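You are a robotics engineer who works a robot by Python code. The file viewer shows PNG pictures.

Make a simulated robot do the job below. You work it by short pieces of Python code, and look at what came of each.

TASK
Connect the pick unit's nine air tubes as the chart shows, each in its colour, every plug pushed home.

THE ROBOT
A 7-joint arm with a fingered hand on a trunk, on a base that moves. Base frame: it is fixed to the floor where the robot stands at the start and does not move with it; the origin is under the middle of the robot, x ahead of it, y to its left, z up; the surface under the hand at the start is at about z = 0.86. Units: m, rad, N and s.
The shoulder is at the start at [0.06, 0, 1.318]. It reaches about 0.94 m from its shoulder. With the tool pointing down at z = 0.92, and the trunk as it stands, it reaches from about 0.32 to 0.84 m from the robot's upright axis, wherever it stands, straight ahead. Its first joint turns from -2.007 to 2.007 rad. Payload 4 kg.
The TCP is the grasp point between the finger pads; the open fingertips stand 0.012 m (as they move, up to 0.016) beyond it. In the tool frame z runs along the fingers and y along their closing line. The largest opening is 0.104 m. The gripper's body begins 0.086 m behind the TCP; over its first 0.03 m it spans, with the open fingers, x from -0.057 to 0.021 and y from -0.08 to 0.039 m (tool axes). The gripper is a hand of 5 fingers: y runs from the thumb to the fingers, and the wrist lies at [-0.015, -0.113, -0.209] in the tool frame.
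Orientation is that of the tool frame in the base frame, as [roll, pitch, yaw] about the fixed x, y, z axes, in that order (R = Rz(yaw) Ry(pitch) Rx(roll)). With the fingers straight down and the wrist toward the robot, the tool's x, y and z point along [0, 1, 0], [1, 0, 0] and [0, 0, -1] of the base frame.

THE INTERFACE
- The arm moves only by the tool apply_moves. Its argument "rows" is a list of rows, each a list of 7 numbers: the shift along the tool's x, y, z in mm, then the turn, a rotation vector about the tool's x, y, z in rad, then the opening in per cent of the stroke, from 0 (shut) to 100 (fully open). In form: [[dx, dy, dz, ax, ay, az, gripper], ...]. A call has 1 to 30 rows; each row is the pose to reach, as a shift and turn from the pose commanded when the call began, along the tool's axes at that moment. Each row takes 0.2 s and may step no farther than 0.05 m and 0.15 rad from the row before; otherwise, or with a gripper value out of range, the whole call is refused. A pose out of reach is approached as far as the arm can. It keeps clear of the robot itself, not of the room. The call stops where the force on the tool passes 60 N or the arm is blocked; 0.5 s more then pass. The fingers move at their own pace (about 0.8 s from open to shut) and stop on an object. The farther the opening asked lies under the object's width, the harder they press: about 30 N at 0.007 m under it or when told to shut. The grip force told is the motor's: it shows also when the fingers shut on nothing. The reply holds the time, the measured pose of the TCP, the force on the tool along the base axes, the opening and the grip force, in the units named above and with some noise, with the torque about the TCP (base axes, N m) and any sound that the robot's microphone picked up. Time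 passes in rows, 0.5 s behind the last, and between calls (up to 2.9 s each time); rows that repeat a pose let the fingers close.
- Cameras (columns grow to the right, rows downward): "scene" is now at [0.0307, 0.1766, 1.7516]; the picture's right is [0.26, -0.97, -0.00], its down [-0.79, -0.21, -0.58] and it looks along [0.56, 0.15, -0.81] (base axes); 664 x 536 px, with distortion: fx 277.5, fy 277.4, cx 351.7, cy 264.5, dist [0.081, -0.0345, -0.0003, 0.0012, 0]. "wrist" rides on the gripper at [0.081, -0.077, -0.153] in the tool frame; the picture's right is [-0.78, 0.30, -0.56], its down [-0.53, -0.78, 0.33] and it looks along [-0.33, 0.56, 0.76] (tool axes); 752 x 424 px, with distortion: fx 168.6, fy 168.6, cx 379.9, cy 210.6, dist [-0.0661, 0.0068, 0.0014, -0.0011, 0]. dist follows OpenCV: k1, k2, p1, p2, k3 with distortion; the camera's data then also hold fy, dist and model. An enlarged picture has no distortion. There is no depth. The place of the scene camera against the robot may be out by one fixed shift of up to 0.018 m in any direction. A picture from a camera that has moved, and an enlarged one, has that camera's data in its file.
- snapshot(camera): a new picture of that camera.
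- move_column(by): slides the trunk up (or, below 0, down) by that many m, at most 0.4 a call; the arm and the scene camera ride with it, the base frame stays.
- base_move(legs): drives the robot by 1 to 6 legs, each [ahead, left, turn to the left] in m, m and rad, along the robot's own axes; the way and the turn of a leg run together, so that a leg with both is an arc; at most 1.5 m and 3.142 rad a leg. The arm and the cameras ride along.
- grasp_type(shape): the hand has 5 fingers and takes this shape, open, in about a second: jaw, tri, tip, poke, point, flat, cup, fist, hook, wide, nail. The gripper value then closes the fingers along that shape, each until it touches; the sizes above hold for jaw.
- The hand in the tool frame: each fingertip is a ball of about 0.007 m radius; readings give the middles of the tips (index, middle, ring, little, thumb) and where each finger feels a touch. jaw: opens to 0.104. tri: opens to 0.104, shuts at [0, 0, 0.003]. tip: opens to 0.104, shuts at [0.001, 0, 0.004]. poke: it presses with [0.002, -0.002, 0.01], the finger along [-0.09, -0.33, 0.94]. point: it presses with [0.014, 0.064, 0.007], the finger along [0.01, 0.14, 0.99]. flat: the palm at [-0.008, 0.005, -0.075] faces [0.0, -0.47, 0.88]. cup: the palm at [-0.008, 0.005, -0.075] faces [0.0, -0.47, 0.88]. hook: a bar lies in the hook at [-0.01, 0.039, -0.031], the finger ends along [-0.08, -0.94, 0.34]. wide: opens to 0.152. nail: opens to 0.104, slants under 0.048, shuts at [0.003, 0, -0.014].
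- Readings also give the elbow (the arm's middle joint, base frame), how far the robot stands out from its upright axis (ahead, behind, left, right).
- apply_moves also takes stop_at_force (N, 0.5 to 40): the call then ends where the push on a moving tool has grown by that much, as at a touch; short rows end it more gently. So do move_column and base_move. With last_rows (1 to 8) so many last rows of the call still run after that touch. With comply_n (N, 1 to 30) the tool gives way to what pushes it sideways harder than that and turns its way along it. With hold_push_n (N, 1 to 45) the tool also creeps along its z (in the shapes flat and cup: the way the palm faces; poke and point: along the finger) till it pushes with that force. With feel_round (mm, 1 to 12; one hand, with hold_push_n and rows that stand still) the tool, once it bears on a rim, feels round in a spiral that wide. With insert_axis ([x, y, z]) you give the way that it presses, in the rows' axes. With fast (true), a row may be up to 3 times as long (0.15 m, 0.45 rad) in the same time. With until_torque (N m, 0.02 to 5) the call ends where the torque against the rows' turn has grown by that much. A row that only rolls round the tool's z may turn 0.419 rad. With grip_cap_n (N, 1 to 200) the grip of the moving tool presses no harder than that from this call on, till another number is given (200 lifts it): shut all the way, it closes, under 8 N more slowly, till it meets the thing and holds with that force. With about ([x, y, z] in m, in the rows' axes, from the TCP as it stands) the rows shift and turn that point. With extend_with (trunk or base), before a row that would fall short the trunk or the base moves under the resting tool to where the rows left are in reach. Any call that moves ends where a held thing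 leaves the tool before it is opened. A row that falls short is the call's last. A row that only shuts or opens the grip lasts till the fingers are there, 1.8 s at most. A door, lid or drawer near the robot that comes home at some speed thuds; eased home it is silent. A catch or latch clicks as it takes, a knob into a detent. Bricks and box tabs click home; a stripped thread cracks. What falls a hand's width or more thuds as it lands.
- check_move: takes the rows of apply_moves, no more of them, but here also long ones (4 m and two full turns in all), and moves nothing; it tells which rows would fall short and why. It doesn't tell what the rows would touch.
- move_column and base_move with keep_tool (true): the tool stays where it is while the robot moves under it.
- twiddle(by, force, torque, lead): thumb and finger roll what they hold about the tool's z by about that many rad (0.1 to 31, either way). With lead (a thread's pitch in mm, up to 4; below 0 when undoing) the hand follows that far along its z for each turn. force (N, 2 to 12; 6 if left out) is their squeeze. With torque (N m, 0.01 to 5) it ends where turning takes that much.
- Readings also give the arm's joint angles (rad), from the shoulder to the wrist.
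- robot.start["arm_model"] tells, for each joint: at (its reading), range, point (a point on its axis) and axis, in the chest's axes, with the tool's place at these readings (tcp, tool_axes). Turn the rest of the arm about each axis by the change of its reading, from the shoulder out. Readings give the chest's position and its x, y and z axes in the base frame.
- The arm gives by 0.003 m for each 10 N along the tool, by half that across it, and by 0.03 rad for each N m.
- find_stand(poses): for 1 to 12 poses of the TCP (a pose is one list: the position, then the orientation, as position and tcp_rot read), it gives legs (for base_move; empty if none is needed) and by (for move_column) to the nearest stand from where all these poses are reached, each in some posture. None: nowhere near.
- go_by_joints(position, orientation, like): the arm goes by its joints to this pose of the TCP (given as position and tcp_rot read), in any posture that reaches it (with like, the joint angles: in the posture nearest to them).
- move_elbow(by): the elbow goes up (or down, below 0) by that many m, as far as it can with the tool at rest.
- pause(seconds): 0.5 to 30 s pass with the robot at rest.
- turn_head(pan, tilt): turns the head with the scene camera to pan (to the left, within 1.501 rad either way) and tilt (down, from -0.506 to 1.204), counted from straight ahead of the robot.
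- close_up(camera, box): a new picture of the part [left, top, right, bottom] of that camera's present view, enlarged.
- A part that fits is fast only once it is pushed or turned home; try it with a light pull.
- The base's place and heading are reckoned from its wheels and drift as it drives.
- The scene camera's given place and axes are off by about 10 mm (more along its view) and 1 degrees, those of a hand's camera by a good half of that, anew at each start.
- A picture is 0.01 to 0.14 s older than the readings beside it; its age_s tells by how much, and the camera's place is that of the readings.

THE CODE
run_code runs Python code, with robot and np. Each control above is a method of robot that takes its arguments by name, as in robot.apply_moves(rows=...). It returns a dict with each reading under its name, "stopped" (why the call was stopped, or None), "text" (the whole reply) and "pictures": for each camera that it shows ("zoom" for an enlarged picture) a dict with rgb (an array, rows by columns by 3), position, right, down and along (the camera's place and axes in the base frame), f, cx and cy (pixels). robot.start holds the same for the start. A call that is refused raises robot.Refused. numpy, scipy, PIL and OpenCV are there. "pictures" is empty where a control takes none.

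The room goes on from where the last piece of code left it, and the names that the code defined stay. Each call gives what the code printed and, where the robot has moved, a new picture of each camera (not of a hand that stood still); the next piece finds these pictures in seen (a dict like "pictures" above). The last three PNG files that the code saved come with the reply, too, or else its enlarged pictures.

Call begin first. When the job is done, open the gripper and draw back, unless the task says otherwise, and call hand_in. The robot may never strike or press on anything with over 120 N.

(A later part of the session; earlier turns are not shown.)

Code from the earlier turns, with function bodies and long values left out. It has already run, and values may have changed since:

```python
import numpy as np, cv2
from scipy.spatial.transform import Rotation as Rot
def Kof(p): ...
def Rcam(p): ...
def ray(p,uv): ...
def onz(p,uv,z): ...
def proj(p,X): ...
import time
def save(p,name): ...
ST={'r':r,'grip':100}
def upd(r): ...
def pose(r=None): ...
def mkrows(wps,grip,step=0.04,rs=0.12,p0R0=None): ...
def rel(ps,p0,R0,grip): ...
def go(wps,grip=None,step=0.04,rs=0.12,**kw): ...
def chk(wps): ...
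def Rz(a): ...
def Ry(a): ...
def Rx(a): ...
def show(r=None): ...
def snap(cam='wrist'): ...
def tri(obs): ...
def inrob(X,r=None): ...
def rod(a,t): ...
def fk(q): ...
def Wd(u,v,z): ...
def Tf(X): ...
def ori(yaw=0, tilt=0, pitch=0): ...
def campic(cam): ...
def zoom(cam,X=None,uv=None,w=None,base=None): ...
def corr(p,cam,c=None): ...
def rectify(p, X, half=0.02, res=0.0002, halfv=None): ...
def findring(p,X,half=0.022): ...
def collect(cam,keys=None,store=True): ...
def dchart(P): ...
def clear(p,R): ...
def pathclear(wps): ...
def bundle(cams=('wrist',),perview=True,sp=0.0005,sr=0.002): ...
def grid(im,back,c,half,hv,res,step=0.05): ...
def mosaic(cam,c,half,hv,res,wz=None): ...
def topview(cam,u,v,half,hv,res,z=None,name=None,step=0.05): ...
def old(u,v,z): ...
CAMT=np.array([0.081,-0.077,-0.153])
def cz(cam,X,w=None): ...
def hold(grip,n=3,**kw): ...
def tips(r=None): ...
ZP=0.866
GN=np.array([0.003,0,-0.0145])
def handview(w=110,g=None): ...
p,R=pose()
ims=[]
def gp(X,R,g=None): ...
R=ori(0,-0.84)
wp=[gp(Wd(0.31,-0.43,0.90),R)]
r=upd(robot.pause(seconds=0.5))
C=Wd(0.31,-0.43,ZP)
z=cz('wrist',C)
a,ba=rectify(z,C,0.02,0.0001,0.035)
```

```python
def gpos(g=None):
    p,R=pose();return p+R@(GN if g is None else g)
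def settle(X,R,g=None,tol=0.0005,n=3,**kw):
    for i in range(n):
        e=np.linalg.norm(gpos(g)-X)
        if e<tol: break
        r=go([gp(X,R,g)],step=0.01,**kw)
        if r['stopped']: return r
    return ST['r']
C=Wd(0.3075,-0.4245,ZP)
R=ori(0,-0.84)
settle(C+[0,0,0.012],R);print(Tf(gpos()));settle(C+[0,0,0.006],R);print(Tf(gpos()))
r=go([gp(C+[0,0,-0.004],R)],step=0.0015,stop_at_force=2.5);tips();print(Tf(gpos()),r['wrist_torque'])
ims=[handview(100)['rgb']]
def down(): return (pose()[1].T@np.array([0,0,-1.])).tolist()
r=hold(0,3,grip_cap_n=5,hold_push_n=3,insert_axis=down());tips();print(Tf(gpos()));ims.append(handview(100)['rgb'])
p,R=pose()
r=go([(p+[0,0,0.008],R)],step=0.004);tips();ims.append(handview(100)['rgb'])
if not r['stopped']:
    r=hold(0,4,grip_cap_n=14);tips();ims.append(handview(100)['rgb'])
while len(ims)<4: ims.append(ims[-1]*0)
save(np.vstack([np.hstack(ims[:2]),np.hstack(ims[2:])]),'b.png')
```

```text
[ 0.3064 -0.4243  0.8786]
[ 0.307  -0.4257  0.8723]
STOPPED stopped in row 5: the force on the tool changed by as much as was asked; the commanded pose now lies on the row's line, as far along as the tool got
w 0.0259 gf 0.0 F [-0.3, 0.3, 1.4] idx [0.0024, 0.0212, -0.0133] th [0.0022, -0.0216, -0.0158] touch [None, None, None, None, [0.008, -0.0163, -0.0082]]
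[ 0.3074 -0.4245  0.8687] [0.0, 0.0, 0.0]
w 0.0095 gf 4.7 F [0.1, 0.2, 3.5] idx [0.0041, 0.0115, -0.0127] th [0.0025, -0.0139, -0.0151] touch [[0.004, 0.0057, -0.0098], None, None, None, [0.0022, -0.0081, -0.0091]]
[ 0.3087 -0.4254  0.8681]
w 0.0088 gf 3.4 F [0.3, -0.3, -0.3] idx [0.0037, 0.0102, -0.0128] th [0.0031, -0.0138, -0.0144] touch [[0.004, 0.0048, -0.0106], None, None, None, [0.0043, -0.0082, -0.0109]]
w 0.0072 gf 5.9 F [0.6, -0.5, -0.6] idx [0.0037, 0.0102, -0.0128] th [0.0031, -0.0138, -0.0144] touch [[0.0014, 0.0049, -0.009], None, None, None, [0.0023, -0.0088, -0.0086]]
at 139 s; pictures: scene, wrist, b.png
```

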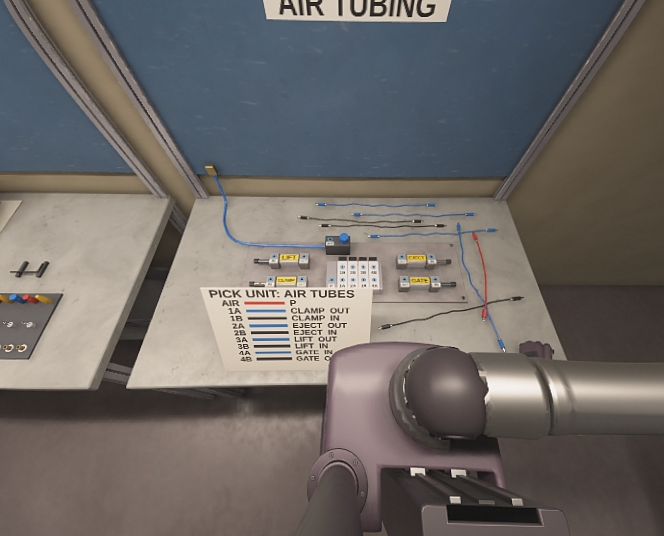

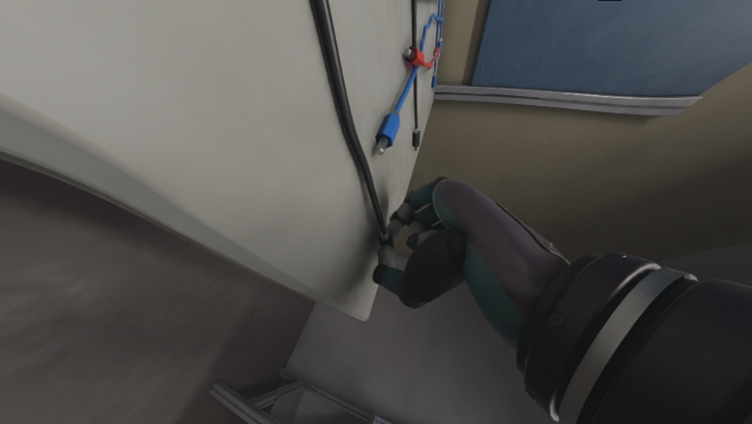

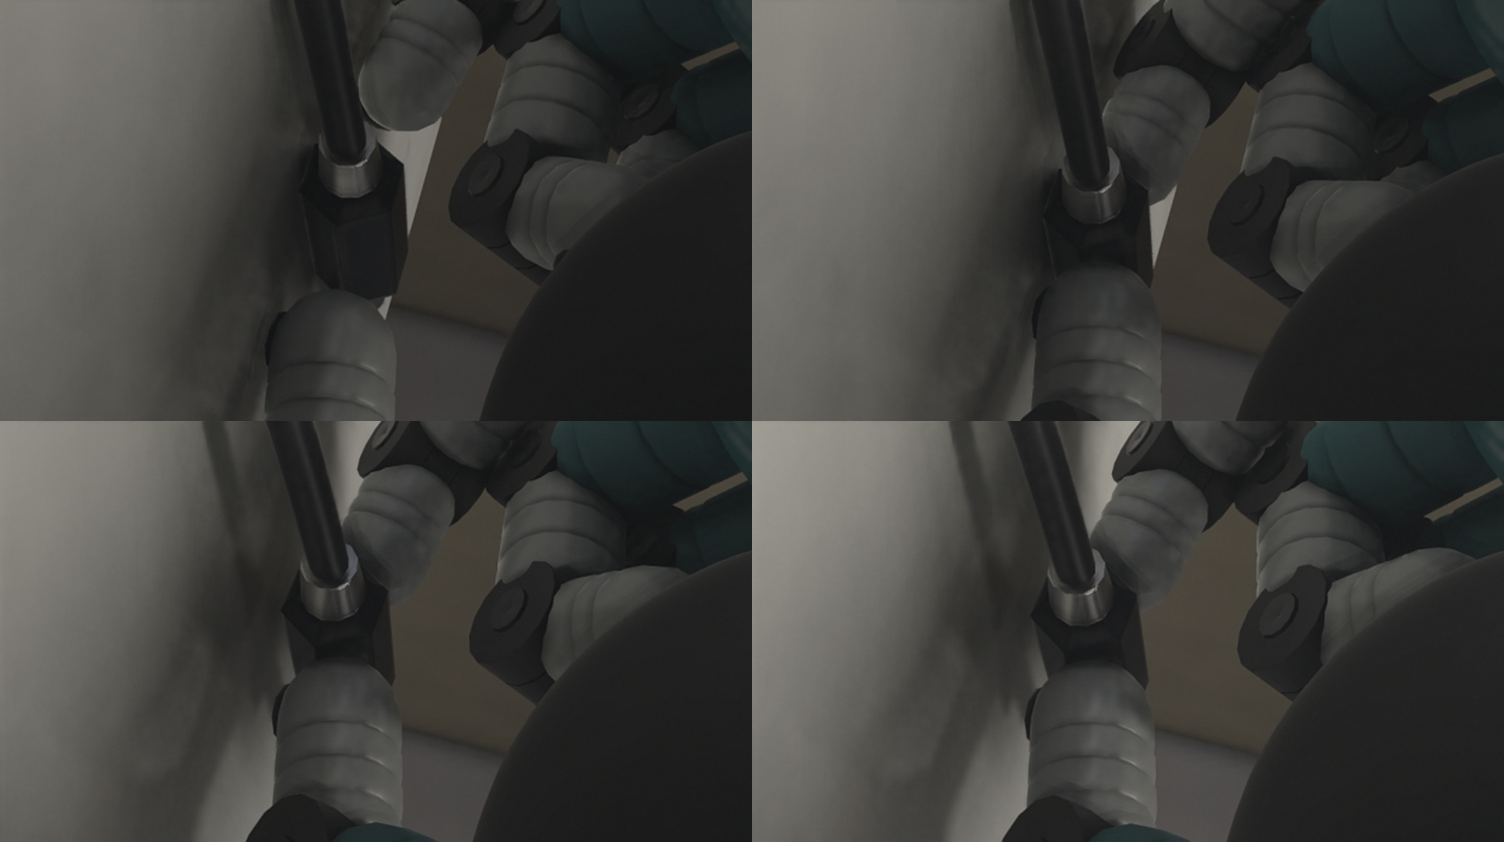

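```python
ims=[]
for cap in (14,14,20):
    r=hold(0,5,grip_cap_n=cap);tips()
ims.append(handview(100)['rgb'])
if r['touch']:
    wp=[gp(Wd(0.31,-0.40,0.93),ori(0,-0.7)),gp(Wd(0.38,-0.2,0.98),ori(0,0.73))]
    print(pathclear(wp))
    r=go(wp,step=0.02,rs=0.08);r=upd(robot.pause(seconds=0.5));tips();show()
    ims.append(handview(100)['rgb'])
    save(cz('scene',gpos(),w=111),'a.png')
save(np.hstack(ims),'b.png')
```

```text
w 0.0072 gf 6.5 F [-0.3, -0.9, 0.0] idx [0.0037, 0.0102, -0.0128] th [0.0031, -0.0138, -0.0144] touch [[0.0021, 0.0047, -0.0098], None, None, None, [0.0019, -0.0088, -0.0089]]
w 0.0072 gf 6.4 F [-0.2, 0.3, 0.0] idx [0.0037, 0.0102, -0.0128] th [0.0031, -0.0138, -0.0144] touch [[0.002, 0.0049, -0.0091], None, None, None, [0.0018, -0.0086, -0.0093]]
w 0.0072 gf 9.0 F [1.2, -0.3, 0.1] idx [0.0029, 0.0095, -0.0133] th [0.0031, -0.0138, -0.0144] touch [[0.0018, 0.0051, -0.0076], None, None, None, [0.0019, -0.0084, -0.0078]]
{'chart': 0.248, 'wall': 0.54, 'body_z': 0.886}
STOPPED stopped in row 6: the held thing left the tool; the commanded pose is now the measured one
w 0.0 gf 20.3 F [-0.1, 0.3, 0.3] idx [0.0044, 0.0037, -0.0142] th [0.0022, -0.0066, -0.0152] touch None
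{'position': [0.4726, -0.184, 0.9242], 'tcp_rot': [3.137, 0.621, 2.101], 'force': [-0.1, 0.3, 0.3], 'gripper_width': 0.0, 'grip_force': 20.3, 'joint angles': [1.593, 1.201, 0.127, 2.037, -0.777, -0.841, -1.068], 'elbow': [0.3005, -0.1953, 1.4472], 'stopped': None}
at 144 s; pictures: scene, wrist, a.png, b.png
```

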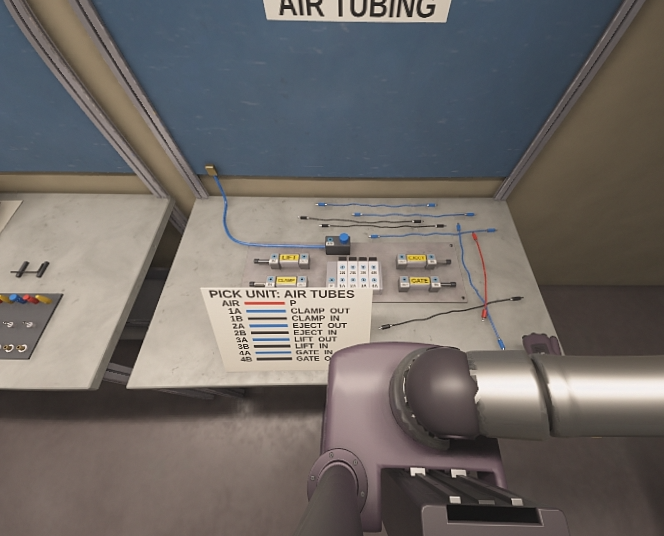

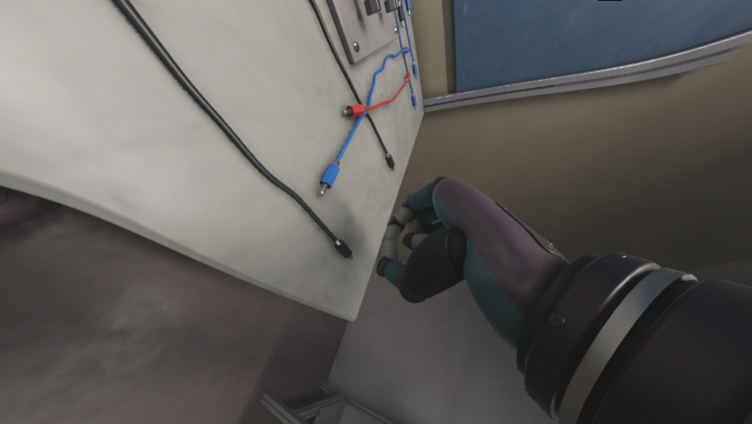

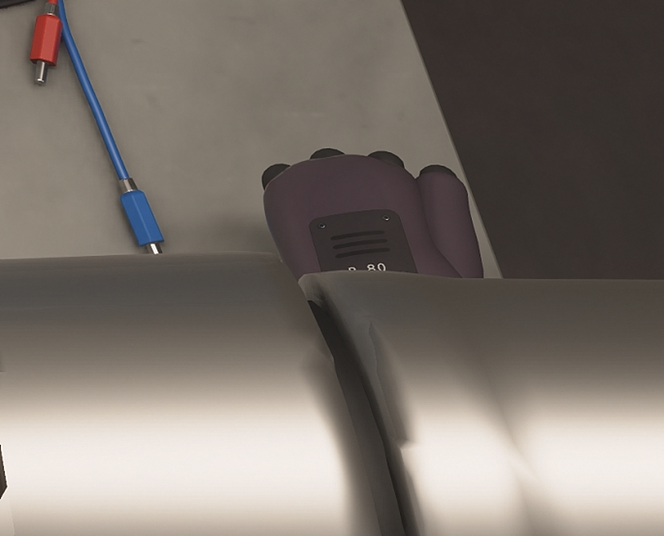

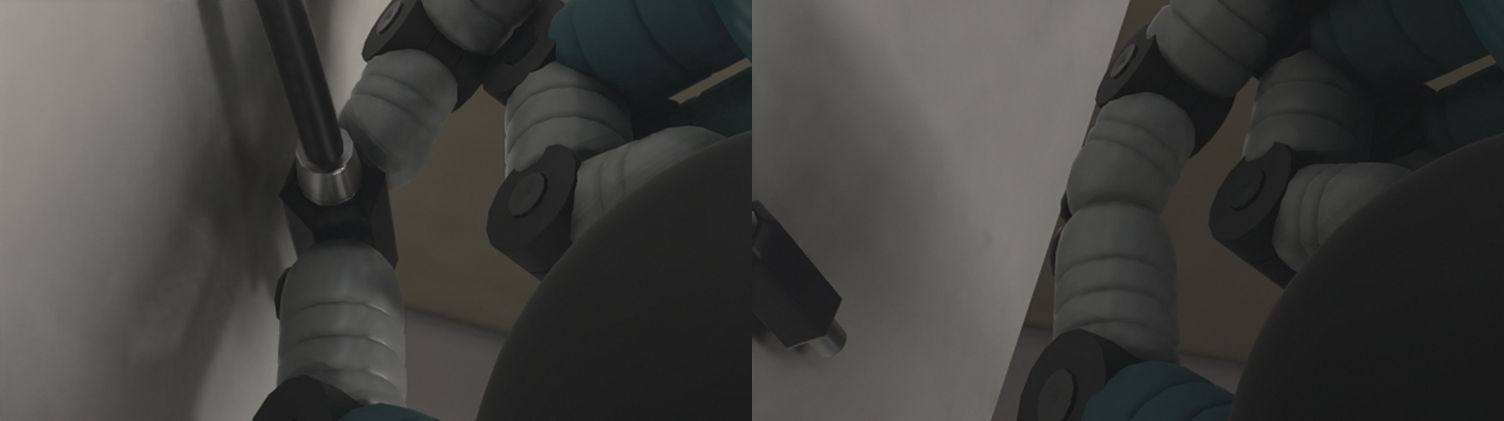

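```python
r=hold(25,3)
wp=[gp(Wd(0.33,-0.40,0.95),ori(0,-0.3)),gp(Wd(0.35,-0.44,0.93),ori(0,0.3))]
r=go(wp)
MS=[]
for i in range(6):
    r=hold(25,1);p,R=pose();w=r['pictures']['wrist'];MS.append((R.T@(w['position']-p),R.T@Rcam(w)))
MP=np.mean([m[0] for m in MS],0);MR=Rot.from_matrix([m[1] for m in MS]).mean().as_matrix();print(MP,np.std([m[0] for m in MS],0),MR.T)
def intool(z):
    # wrist picture (uncorrected or corrected) -> camera data in tool frame
    q=dict(z);q['position']=MP;q['right'],q['down'],q['along']=MR.T;return corr(q,'wrist')
ANG6=np.arange(6)*np.pi/3;ANG16=np.arange(16)*np.pi/8
def plugparts(F,a,b):
    # F front-face centre, a axis (to tip), b direction of a hex corner
    c=np.cross(a,b)
    def ring(s,r,A): return F+s*a+r*(np.cos(A)[:,None]*b+np.sin(A)[:,None]*c)
    body=np.vstack([ring(0,0.0069,ANG6),ring(-0.0243,0.0069,ANG6),ring(-0.0265,0.005,ANG6)])
    stem=np.vstack([ring(0,0.003,ANG16),ring(0.011,0.003,ANG16),ring(0.012,0.002,ANG16)])
    col=np.vstack([ring(-0.0265,0.0042,ANG16),ring(-0.034,0.0037,ANG16)])
    tube=np.vstack([ring(-0.034,0.0026,ANG16),ring(-0.046,0.0026,ANG16)])
    return stem,body,col,tube
def pj(z,X):
    Xc=(X-z['position'])@z['Rc'];return np.stack([Xc[:,0]/Xc[:,2]*z['f']+z['cx'],Xc[:,1]/Xc[:,2]*z['f']+z['cy']],1)
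def colmask(rgb,col):
    f=cv2.GaussianBlur(rgb,(0,0),0.8).astype(np.float32);R_,G_,B_=f[...,0],f[...,1],f[...,2]
    if col=='blue': s=((B_-R_)/(B_+R_+20)-0.2)/0.08
    elif col=='red': s=((R_-G_)/(R_+G_+20)-0.2)/0.08
    else:
        g=f.mean(2);bg=np.percentile(g,70);lo=np.percentile(g,2);s=((lo+0.36*(bg-lo))-g)/(0.1*(bg-lo))
    return np.clip(s,-1,1)
def render(z,F,a,b,shape,off):
    parts=plugparts(F,a,b);m=np.zeros(shape,np.uint8)
    order=[0,1,2,3] if (F-z['position'])@a>0.013 else [3,2,1,0]
    for i in order:
        h=cv2.convexHull(((pj(z,parts[i])-off)*16).astype(np.int32));cv2.fillConvexPoly(m,h,255 if i in(1,3) else 0,cv2.LINE_AA,4)
    return m
def cem(f,x0,sd,it=14,n=120,seed=0):
    rng=np.random.default_rng(seed);mu=np.array(x0,float);Cv=np.diag(np.array(sd,float)**2);best=(f(mu),mu.copy())
    for i in range(it):
        X=rng.multivariate_normal(mu,Cv,n);s=np.array([f(x) for x in X]);o=np.argsort(-s)[:n//6]
        if s[o[0]]>best[0]: best=(s[o[0]],X[o[0]].copy())
        E=X[o];Cv=0.75*((E-mu).T@(E-mu)/len(E))+0.25*Cv;mu=E.mean(0)
    return best[1],best[0]
def overlay(z,F,a,b,crop=None):
    im=z['rgb'].copy()
    for i,P in enumerate(plugparts(F,a,b)[:3]):
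        h=cv2.convexHull((pj(z,P)*16).astype(np.int32));cv2.polylines(im,[h],True,(0,255,0) if i==1 else (255,255,0),1,cv2.LINE_AA,4)
    if crop:
        c=pj(z,(F-0.012*a)[None])[0].astype(int);im=cv2.copyMakeBorder(im,crop,crop,crop,crop,0)[max(c[1],0):max(c[1],0)+2*crop,max(c[0],0):max(c[0],0)+2*crop]
        im=cv2.resize(im,(2*crop,2*crop))
    return im
def prep(z,X,col,rad=0.05):
    z['Rc']=Rcam(z);c=pj(z,X[None])[0];h=int(rad*z['f']/((X-z['position'])@z['Rc'][:,2]))
    Hh,Ww=z['rgb'].shape[:2];x0,y0=max(0,int(c[0]-h)),max(0,int(c[1]-h));x1,y1=min(Ww,int(c[0]+h)),min(Hh,int(c[1]+h))
    return colmask(z['rgb'][y0:y1,x0:x1],col),np.array([x0,y0])
def fit_table(zs,u,v,ang,col,z0=None,sd=0.004,freez=False):
    # (u,v): body middle, ang: direction of the tip in the table frame (deg)
    z0=z0 or ZP
    ps=[prep(z,Wd(u,v,z0),col) for z in zs]
    def geo(x):
        el=x[4] if freez else 0
        a=Wd(np.cos(x[2])*np.cos(el),np.sin(x[2])*np.cos(el),np.sin(el));b=Wd(-np.sin(x[2]),np.cos(x[2]),0);return Wd(x[0],x[1],x[3] if freez else z0)+0.013*a,a,b
    ar=[render(z,*geo([u,v,np.radians(ang),z0,0]),w.shape,off).sum()+1. for z,(w,off) in zip(zs,ps)]
    def f(x): return np.mean([(render(z,*geo(x),w.shape,off)*w).sum()/A for z,(w,off),A in zip(zs,ps,ar)])
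    x,s=cem(f,[u,v,np.radians(ang),z0,0][:5 if freez else 3],[sd,sd,0.2,0.003,0.1][:5 if freez else 3],it=14 if freez else 11,n=90)
    F,a,b=geo(x);print('fit mid',Tf(F-0.013*a),'ang %.1f el %.1f score %.2f'%(np.degrees(x[2]),np.degrees(np.arcsin(a[2])),s))
    return F,a,b
_=topview('wrist',0.32,-0.40,0.06,0.1,0.0003,step=0.02)
```

```text
Traceback (most recent call last):
  File "code30", line 7, in <module>
    r=hold(25,1);p,R=pose();w=r['pictures']['wrist'];MS.append((R.T@(w['position']-p),R.T@Rcam(w)))
                              ~~~~~~~~~~~~~^^^^^^^^^
KeyError: 'wrist'
at 148 s; pictures: scene, wrist
```

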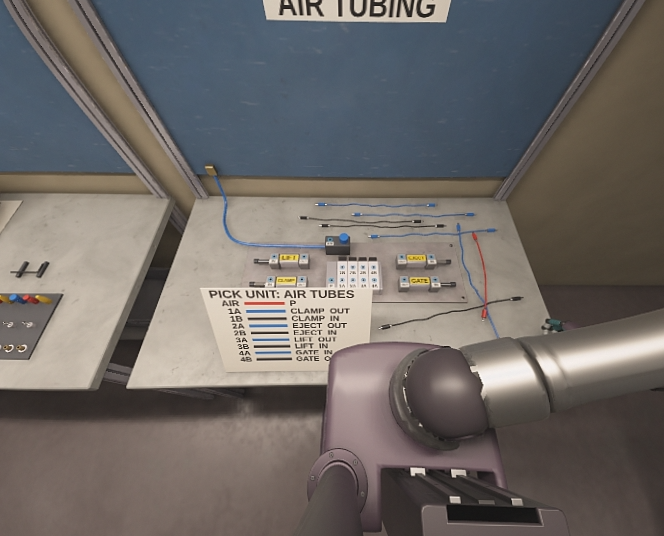

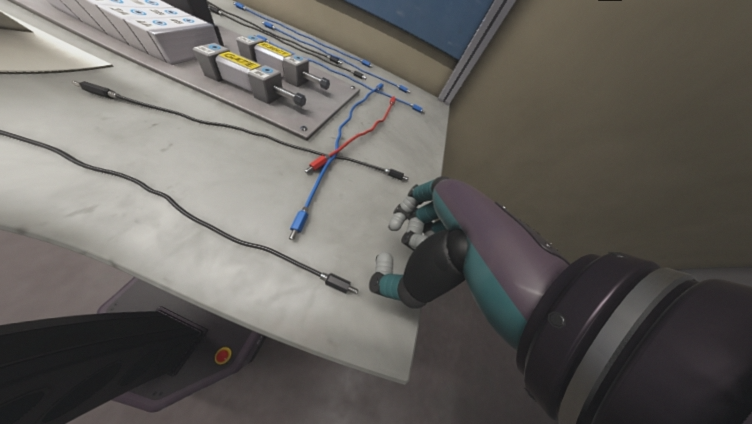

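```python
MS=[]
for i in range(6):
    r=upd(robot.pause(seconds=0.5));p,R=pose();w=campic('wrist');MS.append((R.T@(w['position']-p),R.T@Rcam(w)))
MP=np.mean([m[0] for m in MS],0);MR=Rot.from_matrix([m[1] for m in MS]).mean().as_matrix();print(MP,np.std([m[0] for m in MS],0),MR.T)
def intool(z):
    q=dict(z);q['position']=MP;q['right'],q['down'],q['along']=MR.T;return corr(q,'wrist')
ANG6=np.arange(6)*np.pi/3;ANG16=np.arange(16)*np.pi/8
def plugparts(F,a,b):
    c=np.cross(a,b)
    def ring(s,r,A): return F+s*a+r*(np.cos(A)[:,None]*b+np.sin(A)[:,None]*c)
    body=np.vstack([ring(0,0.0069,ANG6),ring(-0.0243,0.0069,ANG6),ring(-0.0265,0.005,ANG6)])
    stem=np.vstack([ring(0,0.003,ANG16),ring(0.011,0.003,ANG16),ring(0.012,0.002,ANG16)])
    col=np.vstack([ring(-0.0265,0.0042,ANG16),ring(-0.034,0.0037,ANG16)])
    tube=np.vstack([ring(-0.034,0.0026,ANG16),ring(-0.046,0.0026,ANG16)])
    return stem,body,col,tube
def pj(z,X):
    Xc=(X-z['position'])@z['Rc'];return np.stack([Xc[:,0]/Xc[:,2]*z['f']+z['cx'],Xc[:,1]/Xc[:,2]*z['f']+z['cy']],1)
def colmask(rgb,col):
    f=cv2.GaussianBlur(rgb,(0,0),0.8).astype(np.float32);R_,G_,B_=f[...,0],f[...,1],f[...,2]
    if col=='blue': s=((B_-R_)/(B_+R_+20)-0.2)/0.08
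    elif col=='red': s=((R_-G_)/(R_+G_+20)-0.2)/0.08
    else:
        g=f.mean(2);bg=np.percentile(g,70);lo=np.percentile(g,2);s=((lo+0.36*(bg-lo))-g)/(0.1*(bg-lo))
    return np.clip(s,-1,1)
def render(z,F,a,b,shape,off):
    parts=plugparts(F,a,b);m=np.zeros(shape,np.uint8)
    order=[0,1,2,3] if (F-z['position'])@a>0.013 else [3,2,1,0]
    for i in order:
        h=cv2.convexHull(((pj(z,parts[i])-off)*16).astype(np.int32));cv2.fillConvexPoly(m,h,255 if i in(1,3) else 0,cv2.LINE_AA,4)
    return m
def cem(f,x0,sd,it=14,n=120,seed=0):
    rng=np.random.default_rng(seed);mu=np.array(x0,float);Cv=np.diag(np.array(sd,float)**2);best=(f(mu),mu.copy())
    for i in range(it):
        X=rng.multivariate_normal(mu,Cv,n);s=np.array([f(x) for x in X]);o=np.argsort(-s)[:n//6]
        if s[o[0]]>best[0]: best=(s[o[0]],X[o[0]].copy())
        E=X[o];Cv=0.75*((E-mu).T@(E-mu)/len(E))+0.25*Cv;mu=E.mean(0)
    return best[1],best[0]
def overlay(z,F,a,b,crop=None):
    im=z['rgb'].copy();z['Rc']=Rcam(z)
    if im.mean()<90: im=(255*(im/255.)**0.7).astype(np.uint8)
    for i,P in enumerate(plugparts(F,a,b)[:3]):
        h=cv2.convexHull((pj(z,P)*16).astype(np.int32));cv2.polylines(im,[h],True,(0,255,0) if i==1 else (255,255,0),1,cv2.LINE_AA,4)
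    if crop:
        c=pj(z,(F-0.012*a)[None])[0].astype(int);im=cv2.copyMakeBorder(im,crop,crop,crop,crop,0)[max(c[1],0):max(c[1],0)+2*crop,max(c[0],0):max(c[0],0)+2*crop]
        im=cv2.resize(im,(2*crop,2*crop))
    return im
def prep(z,X,col,rad=0.05):
    z['Rc']=Rcam(z);c=pj(z,X[None])[0];h=int(rad*z['f']/((X-z['position'])@z['Rc'][:,2]))
    Hh,Ww=z['rgb'].shape[:2];x0,y0=max(0,int(c[0]-h)),max(0,int(c[1]-h));x1,y1=min(Ww,int(c[0]+h)),min(Hh,int(c[1]+h))
    return colmask(z['rgb'][y0:y1,x0:x1],col),np.array([x0,y0])
def fit_table(zs,u,v,ang,col,z0=None,sd=0.004,freez=False):
    z0=z0 or ZP
    ps=[prep(z,Wd(u,v,z0),col) for z in zs]
    def geo(x):
        el=x[4] if freez else 0
        a=Wd(np.cos(x[2])*np.cos(el),np.sin(x[2])*np.cos(el),np.sin(el));b=Wd(-np.sin(x[2]),np.cos(x[2]),0);return Wd(x[0],x[1],x[3] if freez else z0)+0.013*a,a,b
    ar=[render(z,*geo([u,v,np.radians(ang),z0,0]),w.shape,off).sum()+1. for z,(w,off) in zip(zs,ps)]
    def f(x): return np.mean([(render(z,*geo(x),w.shape,off)*w).sum()/A for z,(w,off),A in zip(zs,ps,ar)])
    x,s=cem(f,[u,v,np.radians(ang),z0,0][:5 if freez else 3],[sd,sd,0.2,0.003,0.1][:5 if freez else 3],it=14 if freez else 11,n=90)
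    F,a,b=geo(x);print('fit mid',Tf(F-0.013*a),'ang %.1f el %.1f score %.2f'%(np.degrees(x[2]),np.degrees(np.arcsin(a[2])),s))
    return F,a,b
X=onz(corr(campic('wrist'),'wrist'),(339,283),ZP);print(Tf(X))
z=cz('wrist',X);t=time.time()
F,a,b=fit_table([z],*Tf(X)[:2],-90,'black');print(time.time()-t)
save(overlay(z,F,a,b,150),'b.png')
```

```text
[ 0.0814 -0.075  -0.1523] [0.     0.0001 0.    ] [[-0.779   0.294  -0.5538]
 [-0.5315 -0.7783  0.3343]
 [-0.3327  0.5548  0.7626]]
[ 0.3066 -0.414   0.866 ]
fit mid [ 0.3059 -0.4126  0.866 ] ang -92.6 el 0.0 score 0.45
0.4344823360443115
at 151 s; pictures: scene, wrist, b.png
```

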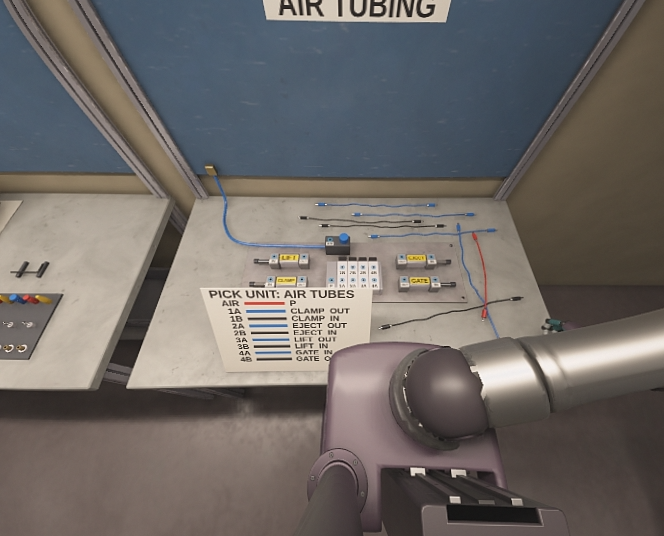

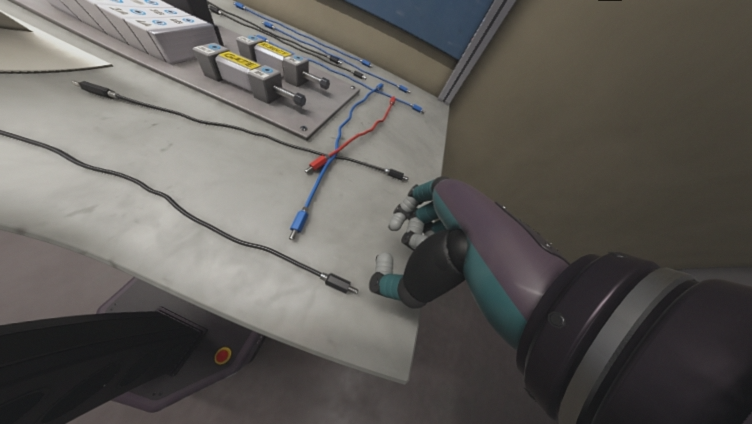

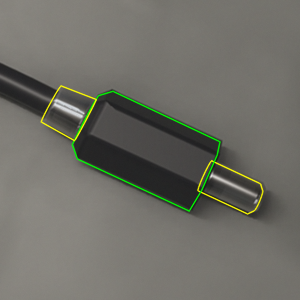

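```python
def mountchk():
    p,R=pose();w=campic('wrist');return (R.T@(w['position']-p)),Rot.from_matrix(MR.T@R.T@Rcam(w)).as_rotvec()
def pickR(a,tilt,pitch=0):
    at=Tf(a);yaw=np.arctan2(at[1],at[0])+np.pi/2;el=np.arcsin(at[2])
    return Rot.from_rotvec(-np.array(a)*pitch).as_matrix()@ori(yaw,-tilt)
def grasp(F,a,R,s=0.016,op=25,cap=5,push=3,zt=None):
    C=F-s*a
    settle(C+[0,0,0.014],R);settle(C+[0,0,0.008],R,stop_at_force=3)
    r=go([gp(C+[0,0,-0.003],R)],step=0.0015,stop_at_force=2.5);tips();print('G-C',Tf(gpos()-C))
    r=hold(0,3,grip_cap_n=cap,hold_push_n=push,insert_axis=down());tips();print('G-C',Tf(gpos()-C))
    return r
def tile(ims,nc=2,name='b.png'):
    h=max(i.shape[0] for i in ims);w=max(i.shape[1] for i in ims);nr=(len(ims)+nc-1)//nc
    o=np.zeros((h*nr,w*nc,3),np.uint8)
    for k,i in enumerate(ims): o[k//nc*h:k//nc*h+i.shape[0],k%nc*w:k%nc*w+i.shape[1]]=i
    save(o,name)
def hv():
    z=robot.close_up(camera='wrist',box=[340,212,440,268])['pictures']['zoom'];return z
def hvi():
    im=hv()['rgb'][:,190:550];m=im.mean();return (255*(im/255.)**(np.log(0.42)/np.log(m/255))).astype(np.uint8)
print(mountchk())
R=pickR(a,0.84,0.15)
r=go([gp(F-0.016*a+[0,0,0.04],R)],grip=25);print(mountchk())
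r=grasp(F,a,R);ims=[hvi()]
p,R=pose()
r=go([(p+[0,0,0.008],R)],step=0.004);tips();ims.append(hvi())
if not r['stopped']:
    r=hold(0,8);tips();ims.append(hvi())
    r=hold(0,8,grip_cap_n=8);tips();ims.append(hvi())
print(mountchk())
tile(ims,4)
```

```text
(array([ 0.0813, -0.0751, -0.1523]), array([ 0.0003,  0.0001, -0.0002]))
(array([ 0.0808, -0.0769, -0.154 ]), array([ 0.0016,  0.0017, -0.0048]))
STOPPED stopped in row 5: the force on the tool changed by as much as was asked; the commanded pose now lies on the row's line, as far along as the tool got
w 0.0251 gf 0.0 F [0.3, 0.4, -0.4] idx [0.0012, 0.02, -0.0129] th [0.0028, -0.0215, -0.0153] touch None
G-C [0.0013 0.0009 0.0056]
w 0.0072 gf 4.7 F [-1.3, 0.2, 3.9] idx [0.0029, 0.01, -0.0126] th [0.0014, -0.0144, -0.0148] touch [[0.003, 0.006, -0.0085], None, None, None, [0.0038, -0.0085, -0.0095]]
G-C [0.0004 0.0019 0.0032]
w 0.0068 gf 3.2 F [0.4, 0.4, -0.1] idx [0.0041, 0.0099, -0.0125] th [0.003, -0.0143, -0.015] touch [[0.0029, 0.0053, -0.009], None, None, None, [0.0052, -0.0097, -0.0095]]
w 0.0068 gf 2.7 F [0.3, 0.5, 0.4] idx [0.0041, 0.0099, -0.0125] th [0.003, -0.0143, -0.015] touch [[0.0032, 0.0049, -0.0086], None, None, None, [0.0044, -0.0094, -0.0088]]
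w 0.0068 gf 3.8 F [0.4, -0.3, -0.7] idx [0.0041, 0.0099, -0.0125] th [0.003, -0.0143, -0.015] touch [[0.0029, 0.0054, -0.0083], None, None, None, [0.005, -0.0091, -0.009]]
(array([ 0.0818, -0.0776, -0.1519]), array([ 0.0013,  0.0004, -0.0054]))
at 165 s; pictures: scene, wrist, b.png
```

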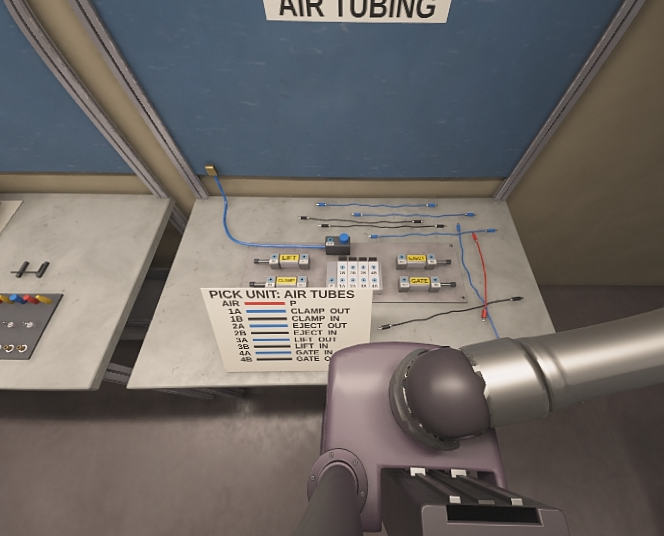

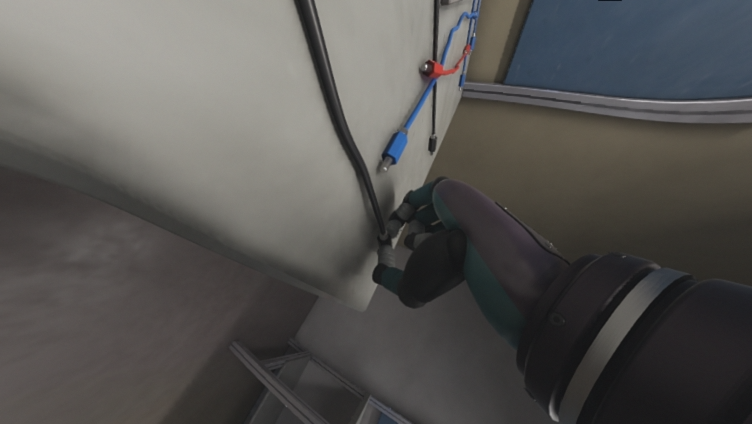

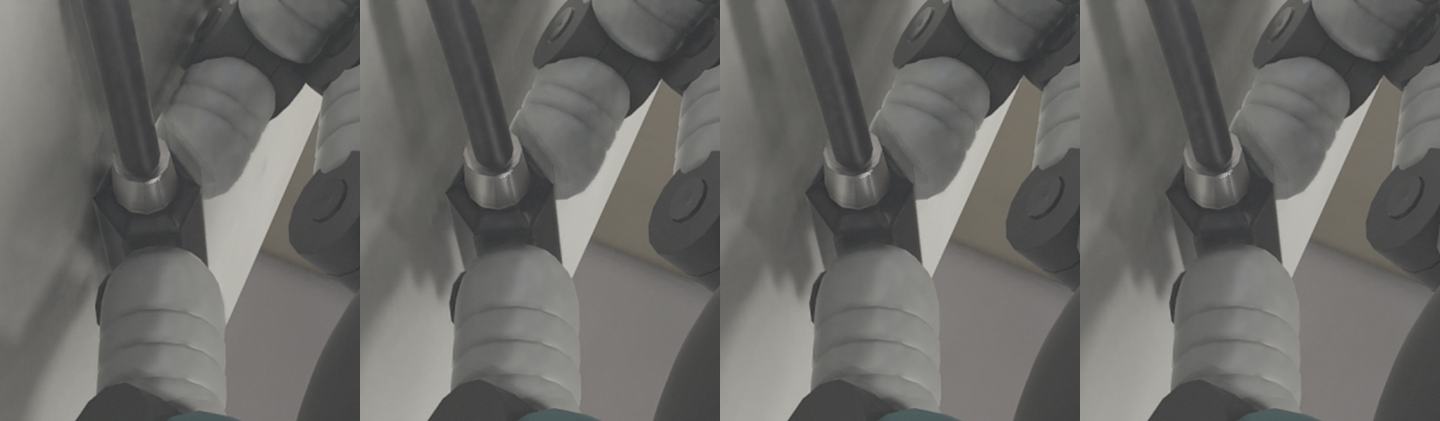

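```python
MP=np.array([0.0812,-0.0767,-0.1530])
def lay(z=-0.012):
    p,R=pose();return go([(p+[0,0,z],R)],step=0.002,stop_at_force=2.0)
r=lay();r=hold(25,3)
def lookpose(X,a,d=0.05,tilt=0.3):
    R=pickR(a,-tilt);return gp(X+R@(CAMT/np.linalg.norm(CAMT))*d,R)
X=F-0.013*a
r=go([gp(X+[0,0,0.04],pose()[1]),lookpose(X,a)],grip=40)
z=cz('wrist',X);F,a,b=fit_table([z],*Tf(X)[:2],-92,'black');ims=[overlay(z,F,a,b,180)]
R=pickR(a,0)
r=go([gp(F-0.016*a+[0,0,0.025],R)],grip=25)
r=grasp(F,a,R);ims.append(hvi())
p,R=pose()
r=go([(p+[0,0,0.012],R)],step=0.006);tips();ims.append(hvi())
if not r['stopped']:
    r=hold(0,5,grip_cap_n=8);tips();ims.append(hvi())
tile(ims,4)
```

```text
STOPPED stopped in row 6: the force on the tool changed by as much as was asked; the commanded pose now lies on the row's line, as far along as the tool got
fit mid [ 0.3012 -0.4123  0.866 ] ang -93.0 el 0.0 score 0.95
STOPPED stopped in row 7: the force on the tool changed by as much as was asked; the commanded pose now lies on the row's line, as far along as the tool got
w 0.0261 gf 0.1 F [-0.1, -0.1, 0.8] idx [0.0016, 0.0197, -0.0139] th [0.0031, -0.0208, -0.015] touch [[0.0057, 0.0161, -0.0076], None, None, None, None]
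G-C [-0.0002 -0.      0.0018]
w 0.0086 gf 5.3 F [-0.8, -0.7, 3.3] idx [0.004, 0.0081, -0.0144] th [0.0033, -0.0162, -0.015] touch [[0.0047, 0.0038, -0.0121], None, None, None, [0.0026, -0.0107, -0.0132]]
G-C [-0.0007 -0.0005  0.0012]
w 0.0064 gf 5.1 F [-0.7, -0.3, -0.7] idx [0.0037, 0.0069, -0.0129] th [0.0025, -0.0155, -0.0149] touch [[0.0012, 0.0028, -0.0095], None, None, None, [0.0019, -0.0106, -0.0108]]
w 0.0036 gf 7.8 F [0.6, -1.5, -0.7] idx [0.0037, 0.0069, -0.0129] th [0.0039, -0.0138, -0.0141] touch [[0.0014, 0.0028, -0.0086], None, None, None, [0.0014, -0.0083, -0.0088]]
at 183 s; pictures: scene, wrist, b.png
```

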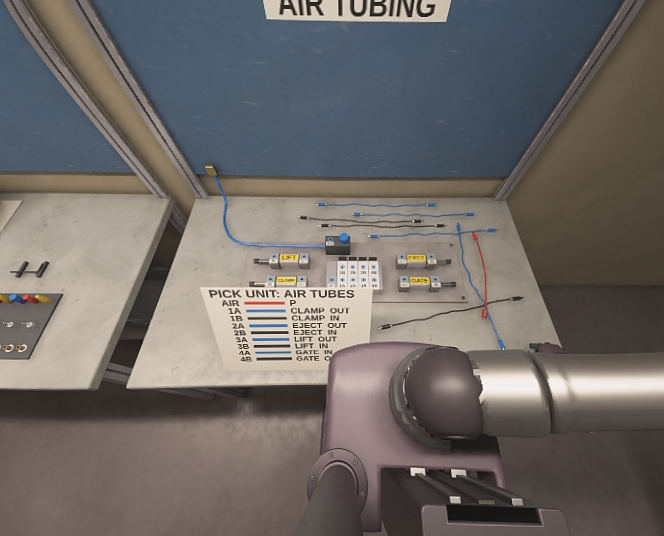

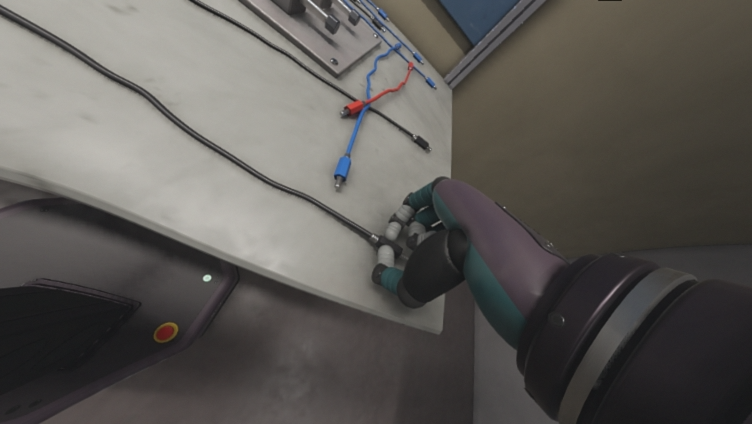

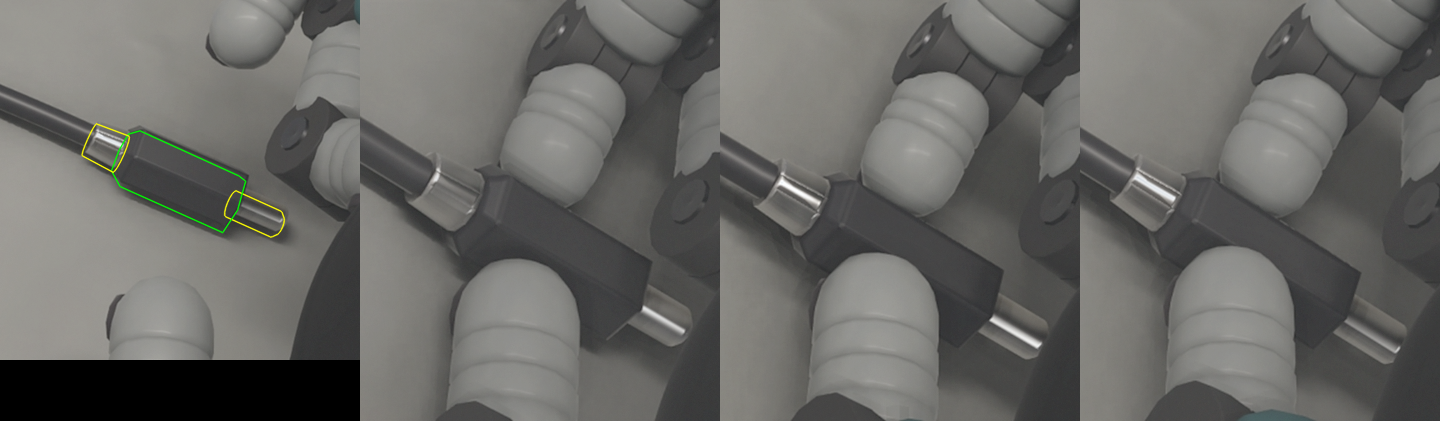

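```python
def pinch():
    f=np.array(ST['r']['fingertips']);return (f[0]+f[4])/2
def pivot(ang,push=3,cap=None,st=0.06):
    n=int(np.ceil(abs(ang)/st));kw={} if cap is None else dict(grip_cap_n=cap)
    rows=[[0,0,0,0,-ang*i/n,0,0] for i in range(1,n+1)]
    return upd(robot.apply_moves(rows=rows,about=pinch().tolist(),hold_push_n=push,insert_axis=down(),**kw))
r=lay(-0.016);tips();ims=[]
r=hold(0,5,grip_cap_n=6,hold_push_n=4,insert_axis=down());tips();print(Tf(gpos()));ims.append(hvi())
for k in range(2):
    r=pivot(0.42,4);tips();print(Tf(gpos()),r['stopped'],r['wrist_torque']);ims.append(hvi())
p,R=pose()
r=go([(p+[0,0,0.008],R)],step=0.004);tips();ims.append(hvi())
if not r['stopped']:
    for cap in (10,15):
        r=hold(0,5,grip_cap_n=cap);tips();ims.append(hvi())
tile(ims,3)
```

```text
STOPPED stopped in row 6: the force on the tool changed by as much as was asked; the commanded pose now lies on the row's line, as far along as the tool got
w 0.0043 gf 7.8 F [-0.1, -0.2, 1.1] idx [0.0037, 0.0069, -0.0129] th [0.0029, -0.0146, -0.0145] touch [[0.0007, 0.002, -0.0092], None, None, None, [0.0023, -0.0085, -0.011]]
w 0.0053 gf 5.9 F [0.4, -0.5, 3.3] idx [0.0037, 0.0069, -0.0129] th [0.002, -0.0147, -0.0144] touch [[0.002, 0.0019, -0.0089], None, None, None, [0.0011, -0.0088, -0.0109]]
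[ 0.3017 -0.4105  0.8692]
w 0.0055 gf 6.5 F [-0.2, 2.1, 5.0] idx [0.0037, 0.0069, -0.0129] th [0.0007, -0.015, -0.0151] touch [[0.0016, 0.003, -0.0094], None, None, None, [0.001, -0.0102, -0.0102]]
[ 0.3018 -0.4076  0.8708] None [0.08, 0.04, -0.03]
w 0.006 gf 6.4 F [-0.3, 1.1, 4.8] idx [0.0037, 0.0069, -0.0129] th [0.0023, -0.015, -0.014] touch [[0.0027, 0.0034, -0.0098], None, None, None, [0.0017, -0.0103, -0.0095]]
[ 0.2993 -0.4076  0.8714] None [0.12, 0.05, 0.01]
w 0.006 gf 5.7 F [-0.3, 0.7, -0.7] idx [0.0037, 0.0069, -0.0129] th [0.0023, -0.015, -0.014] touch [[0.0026, 0.0028, -0.0098], None, None, None, [0.0014, -0.0098, -0.0101]]
w 0.0041 gf 10.0 F [0.5, 0.4, -0.2] idx [0.0052, 0.0062, -0.0131] th [0.0023, -0.0142, -0.0138] touch [[0.0043, 0.0035, -0.0094], None, None, None, [0.0022, -0.0093, -0.0102]]
w 0.0033 gf 15.0 F [-0.4, -0.3, -0.8] idx [0.0052, 0.0062, -0.0131] th [0.0023, -0.0142, -0.0138] touch [[0.0032, 0.0029, -0.009], None, None, None, [0.0025, -0.0092, -0.01]]
at 193 s; pictures: scene, wrist, b.png
```

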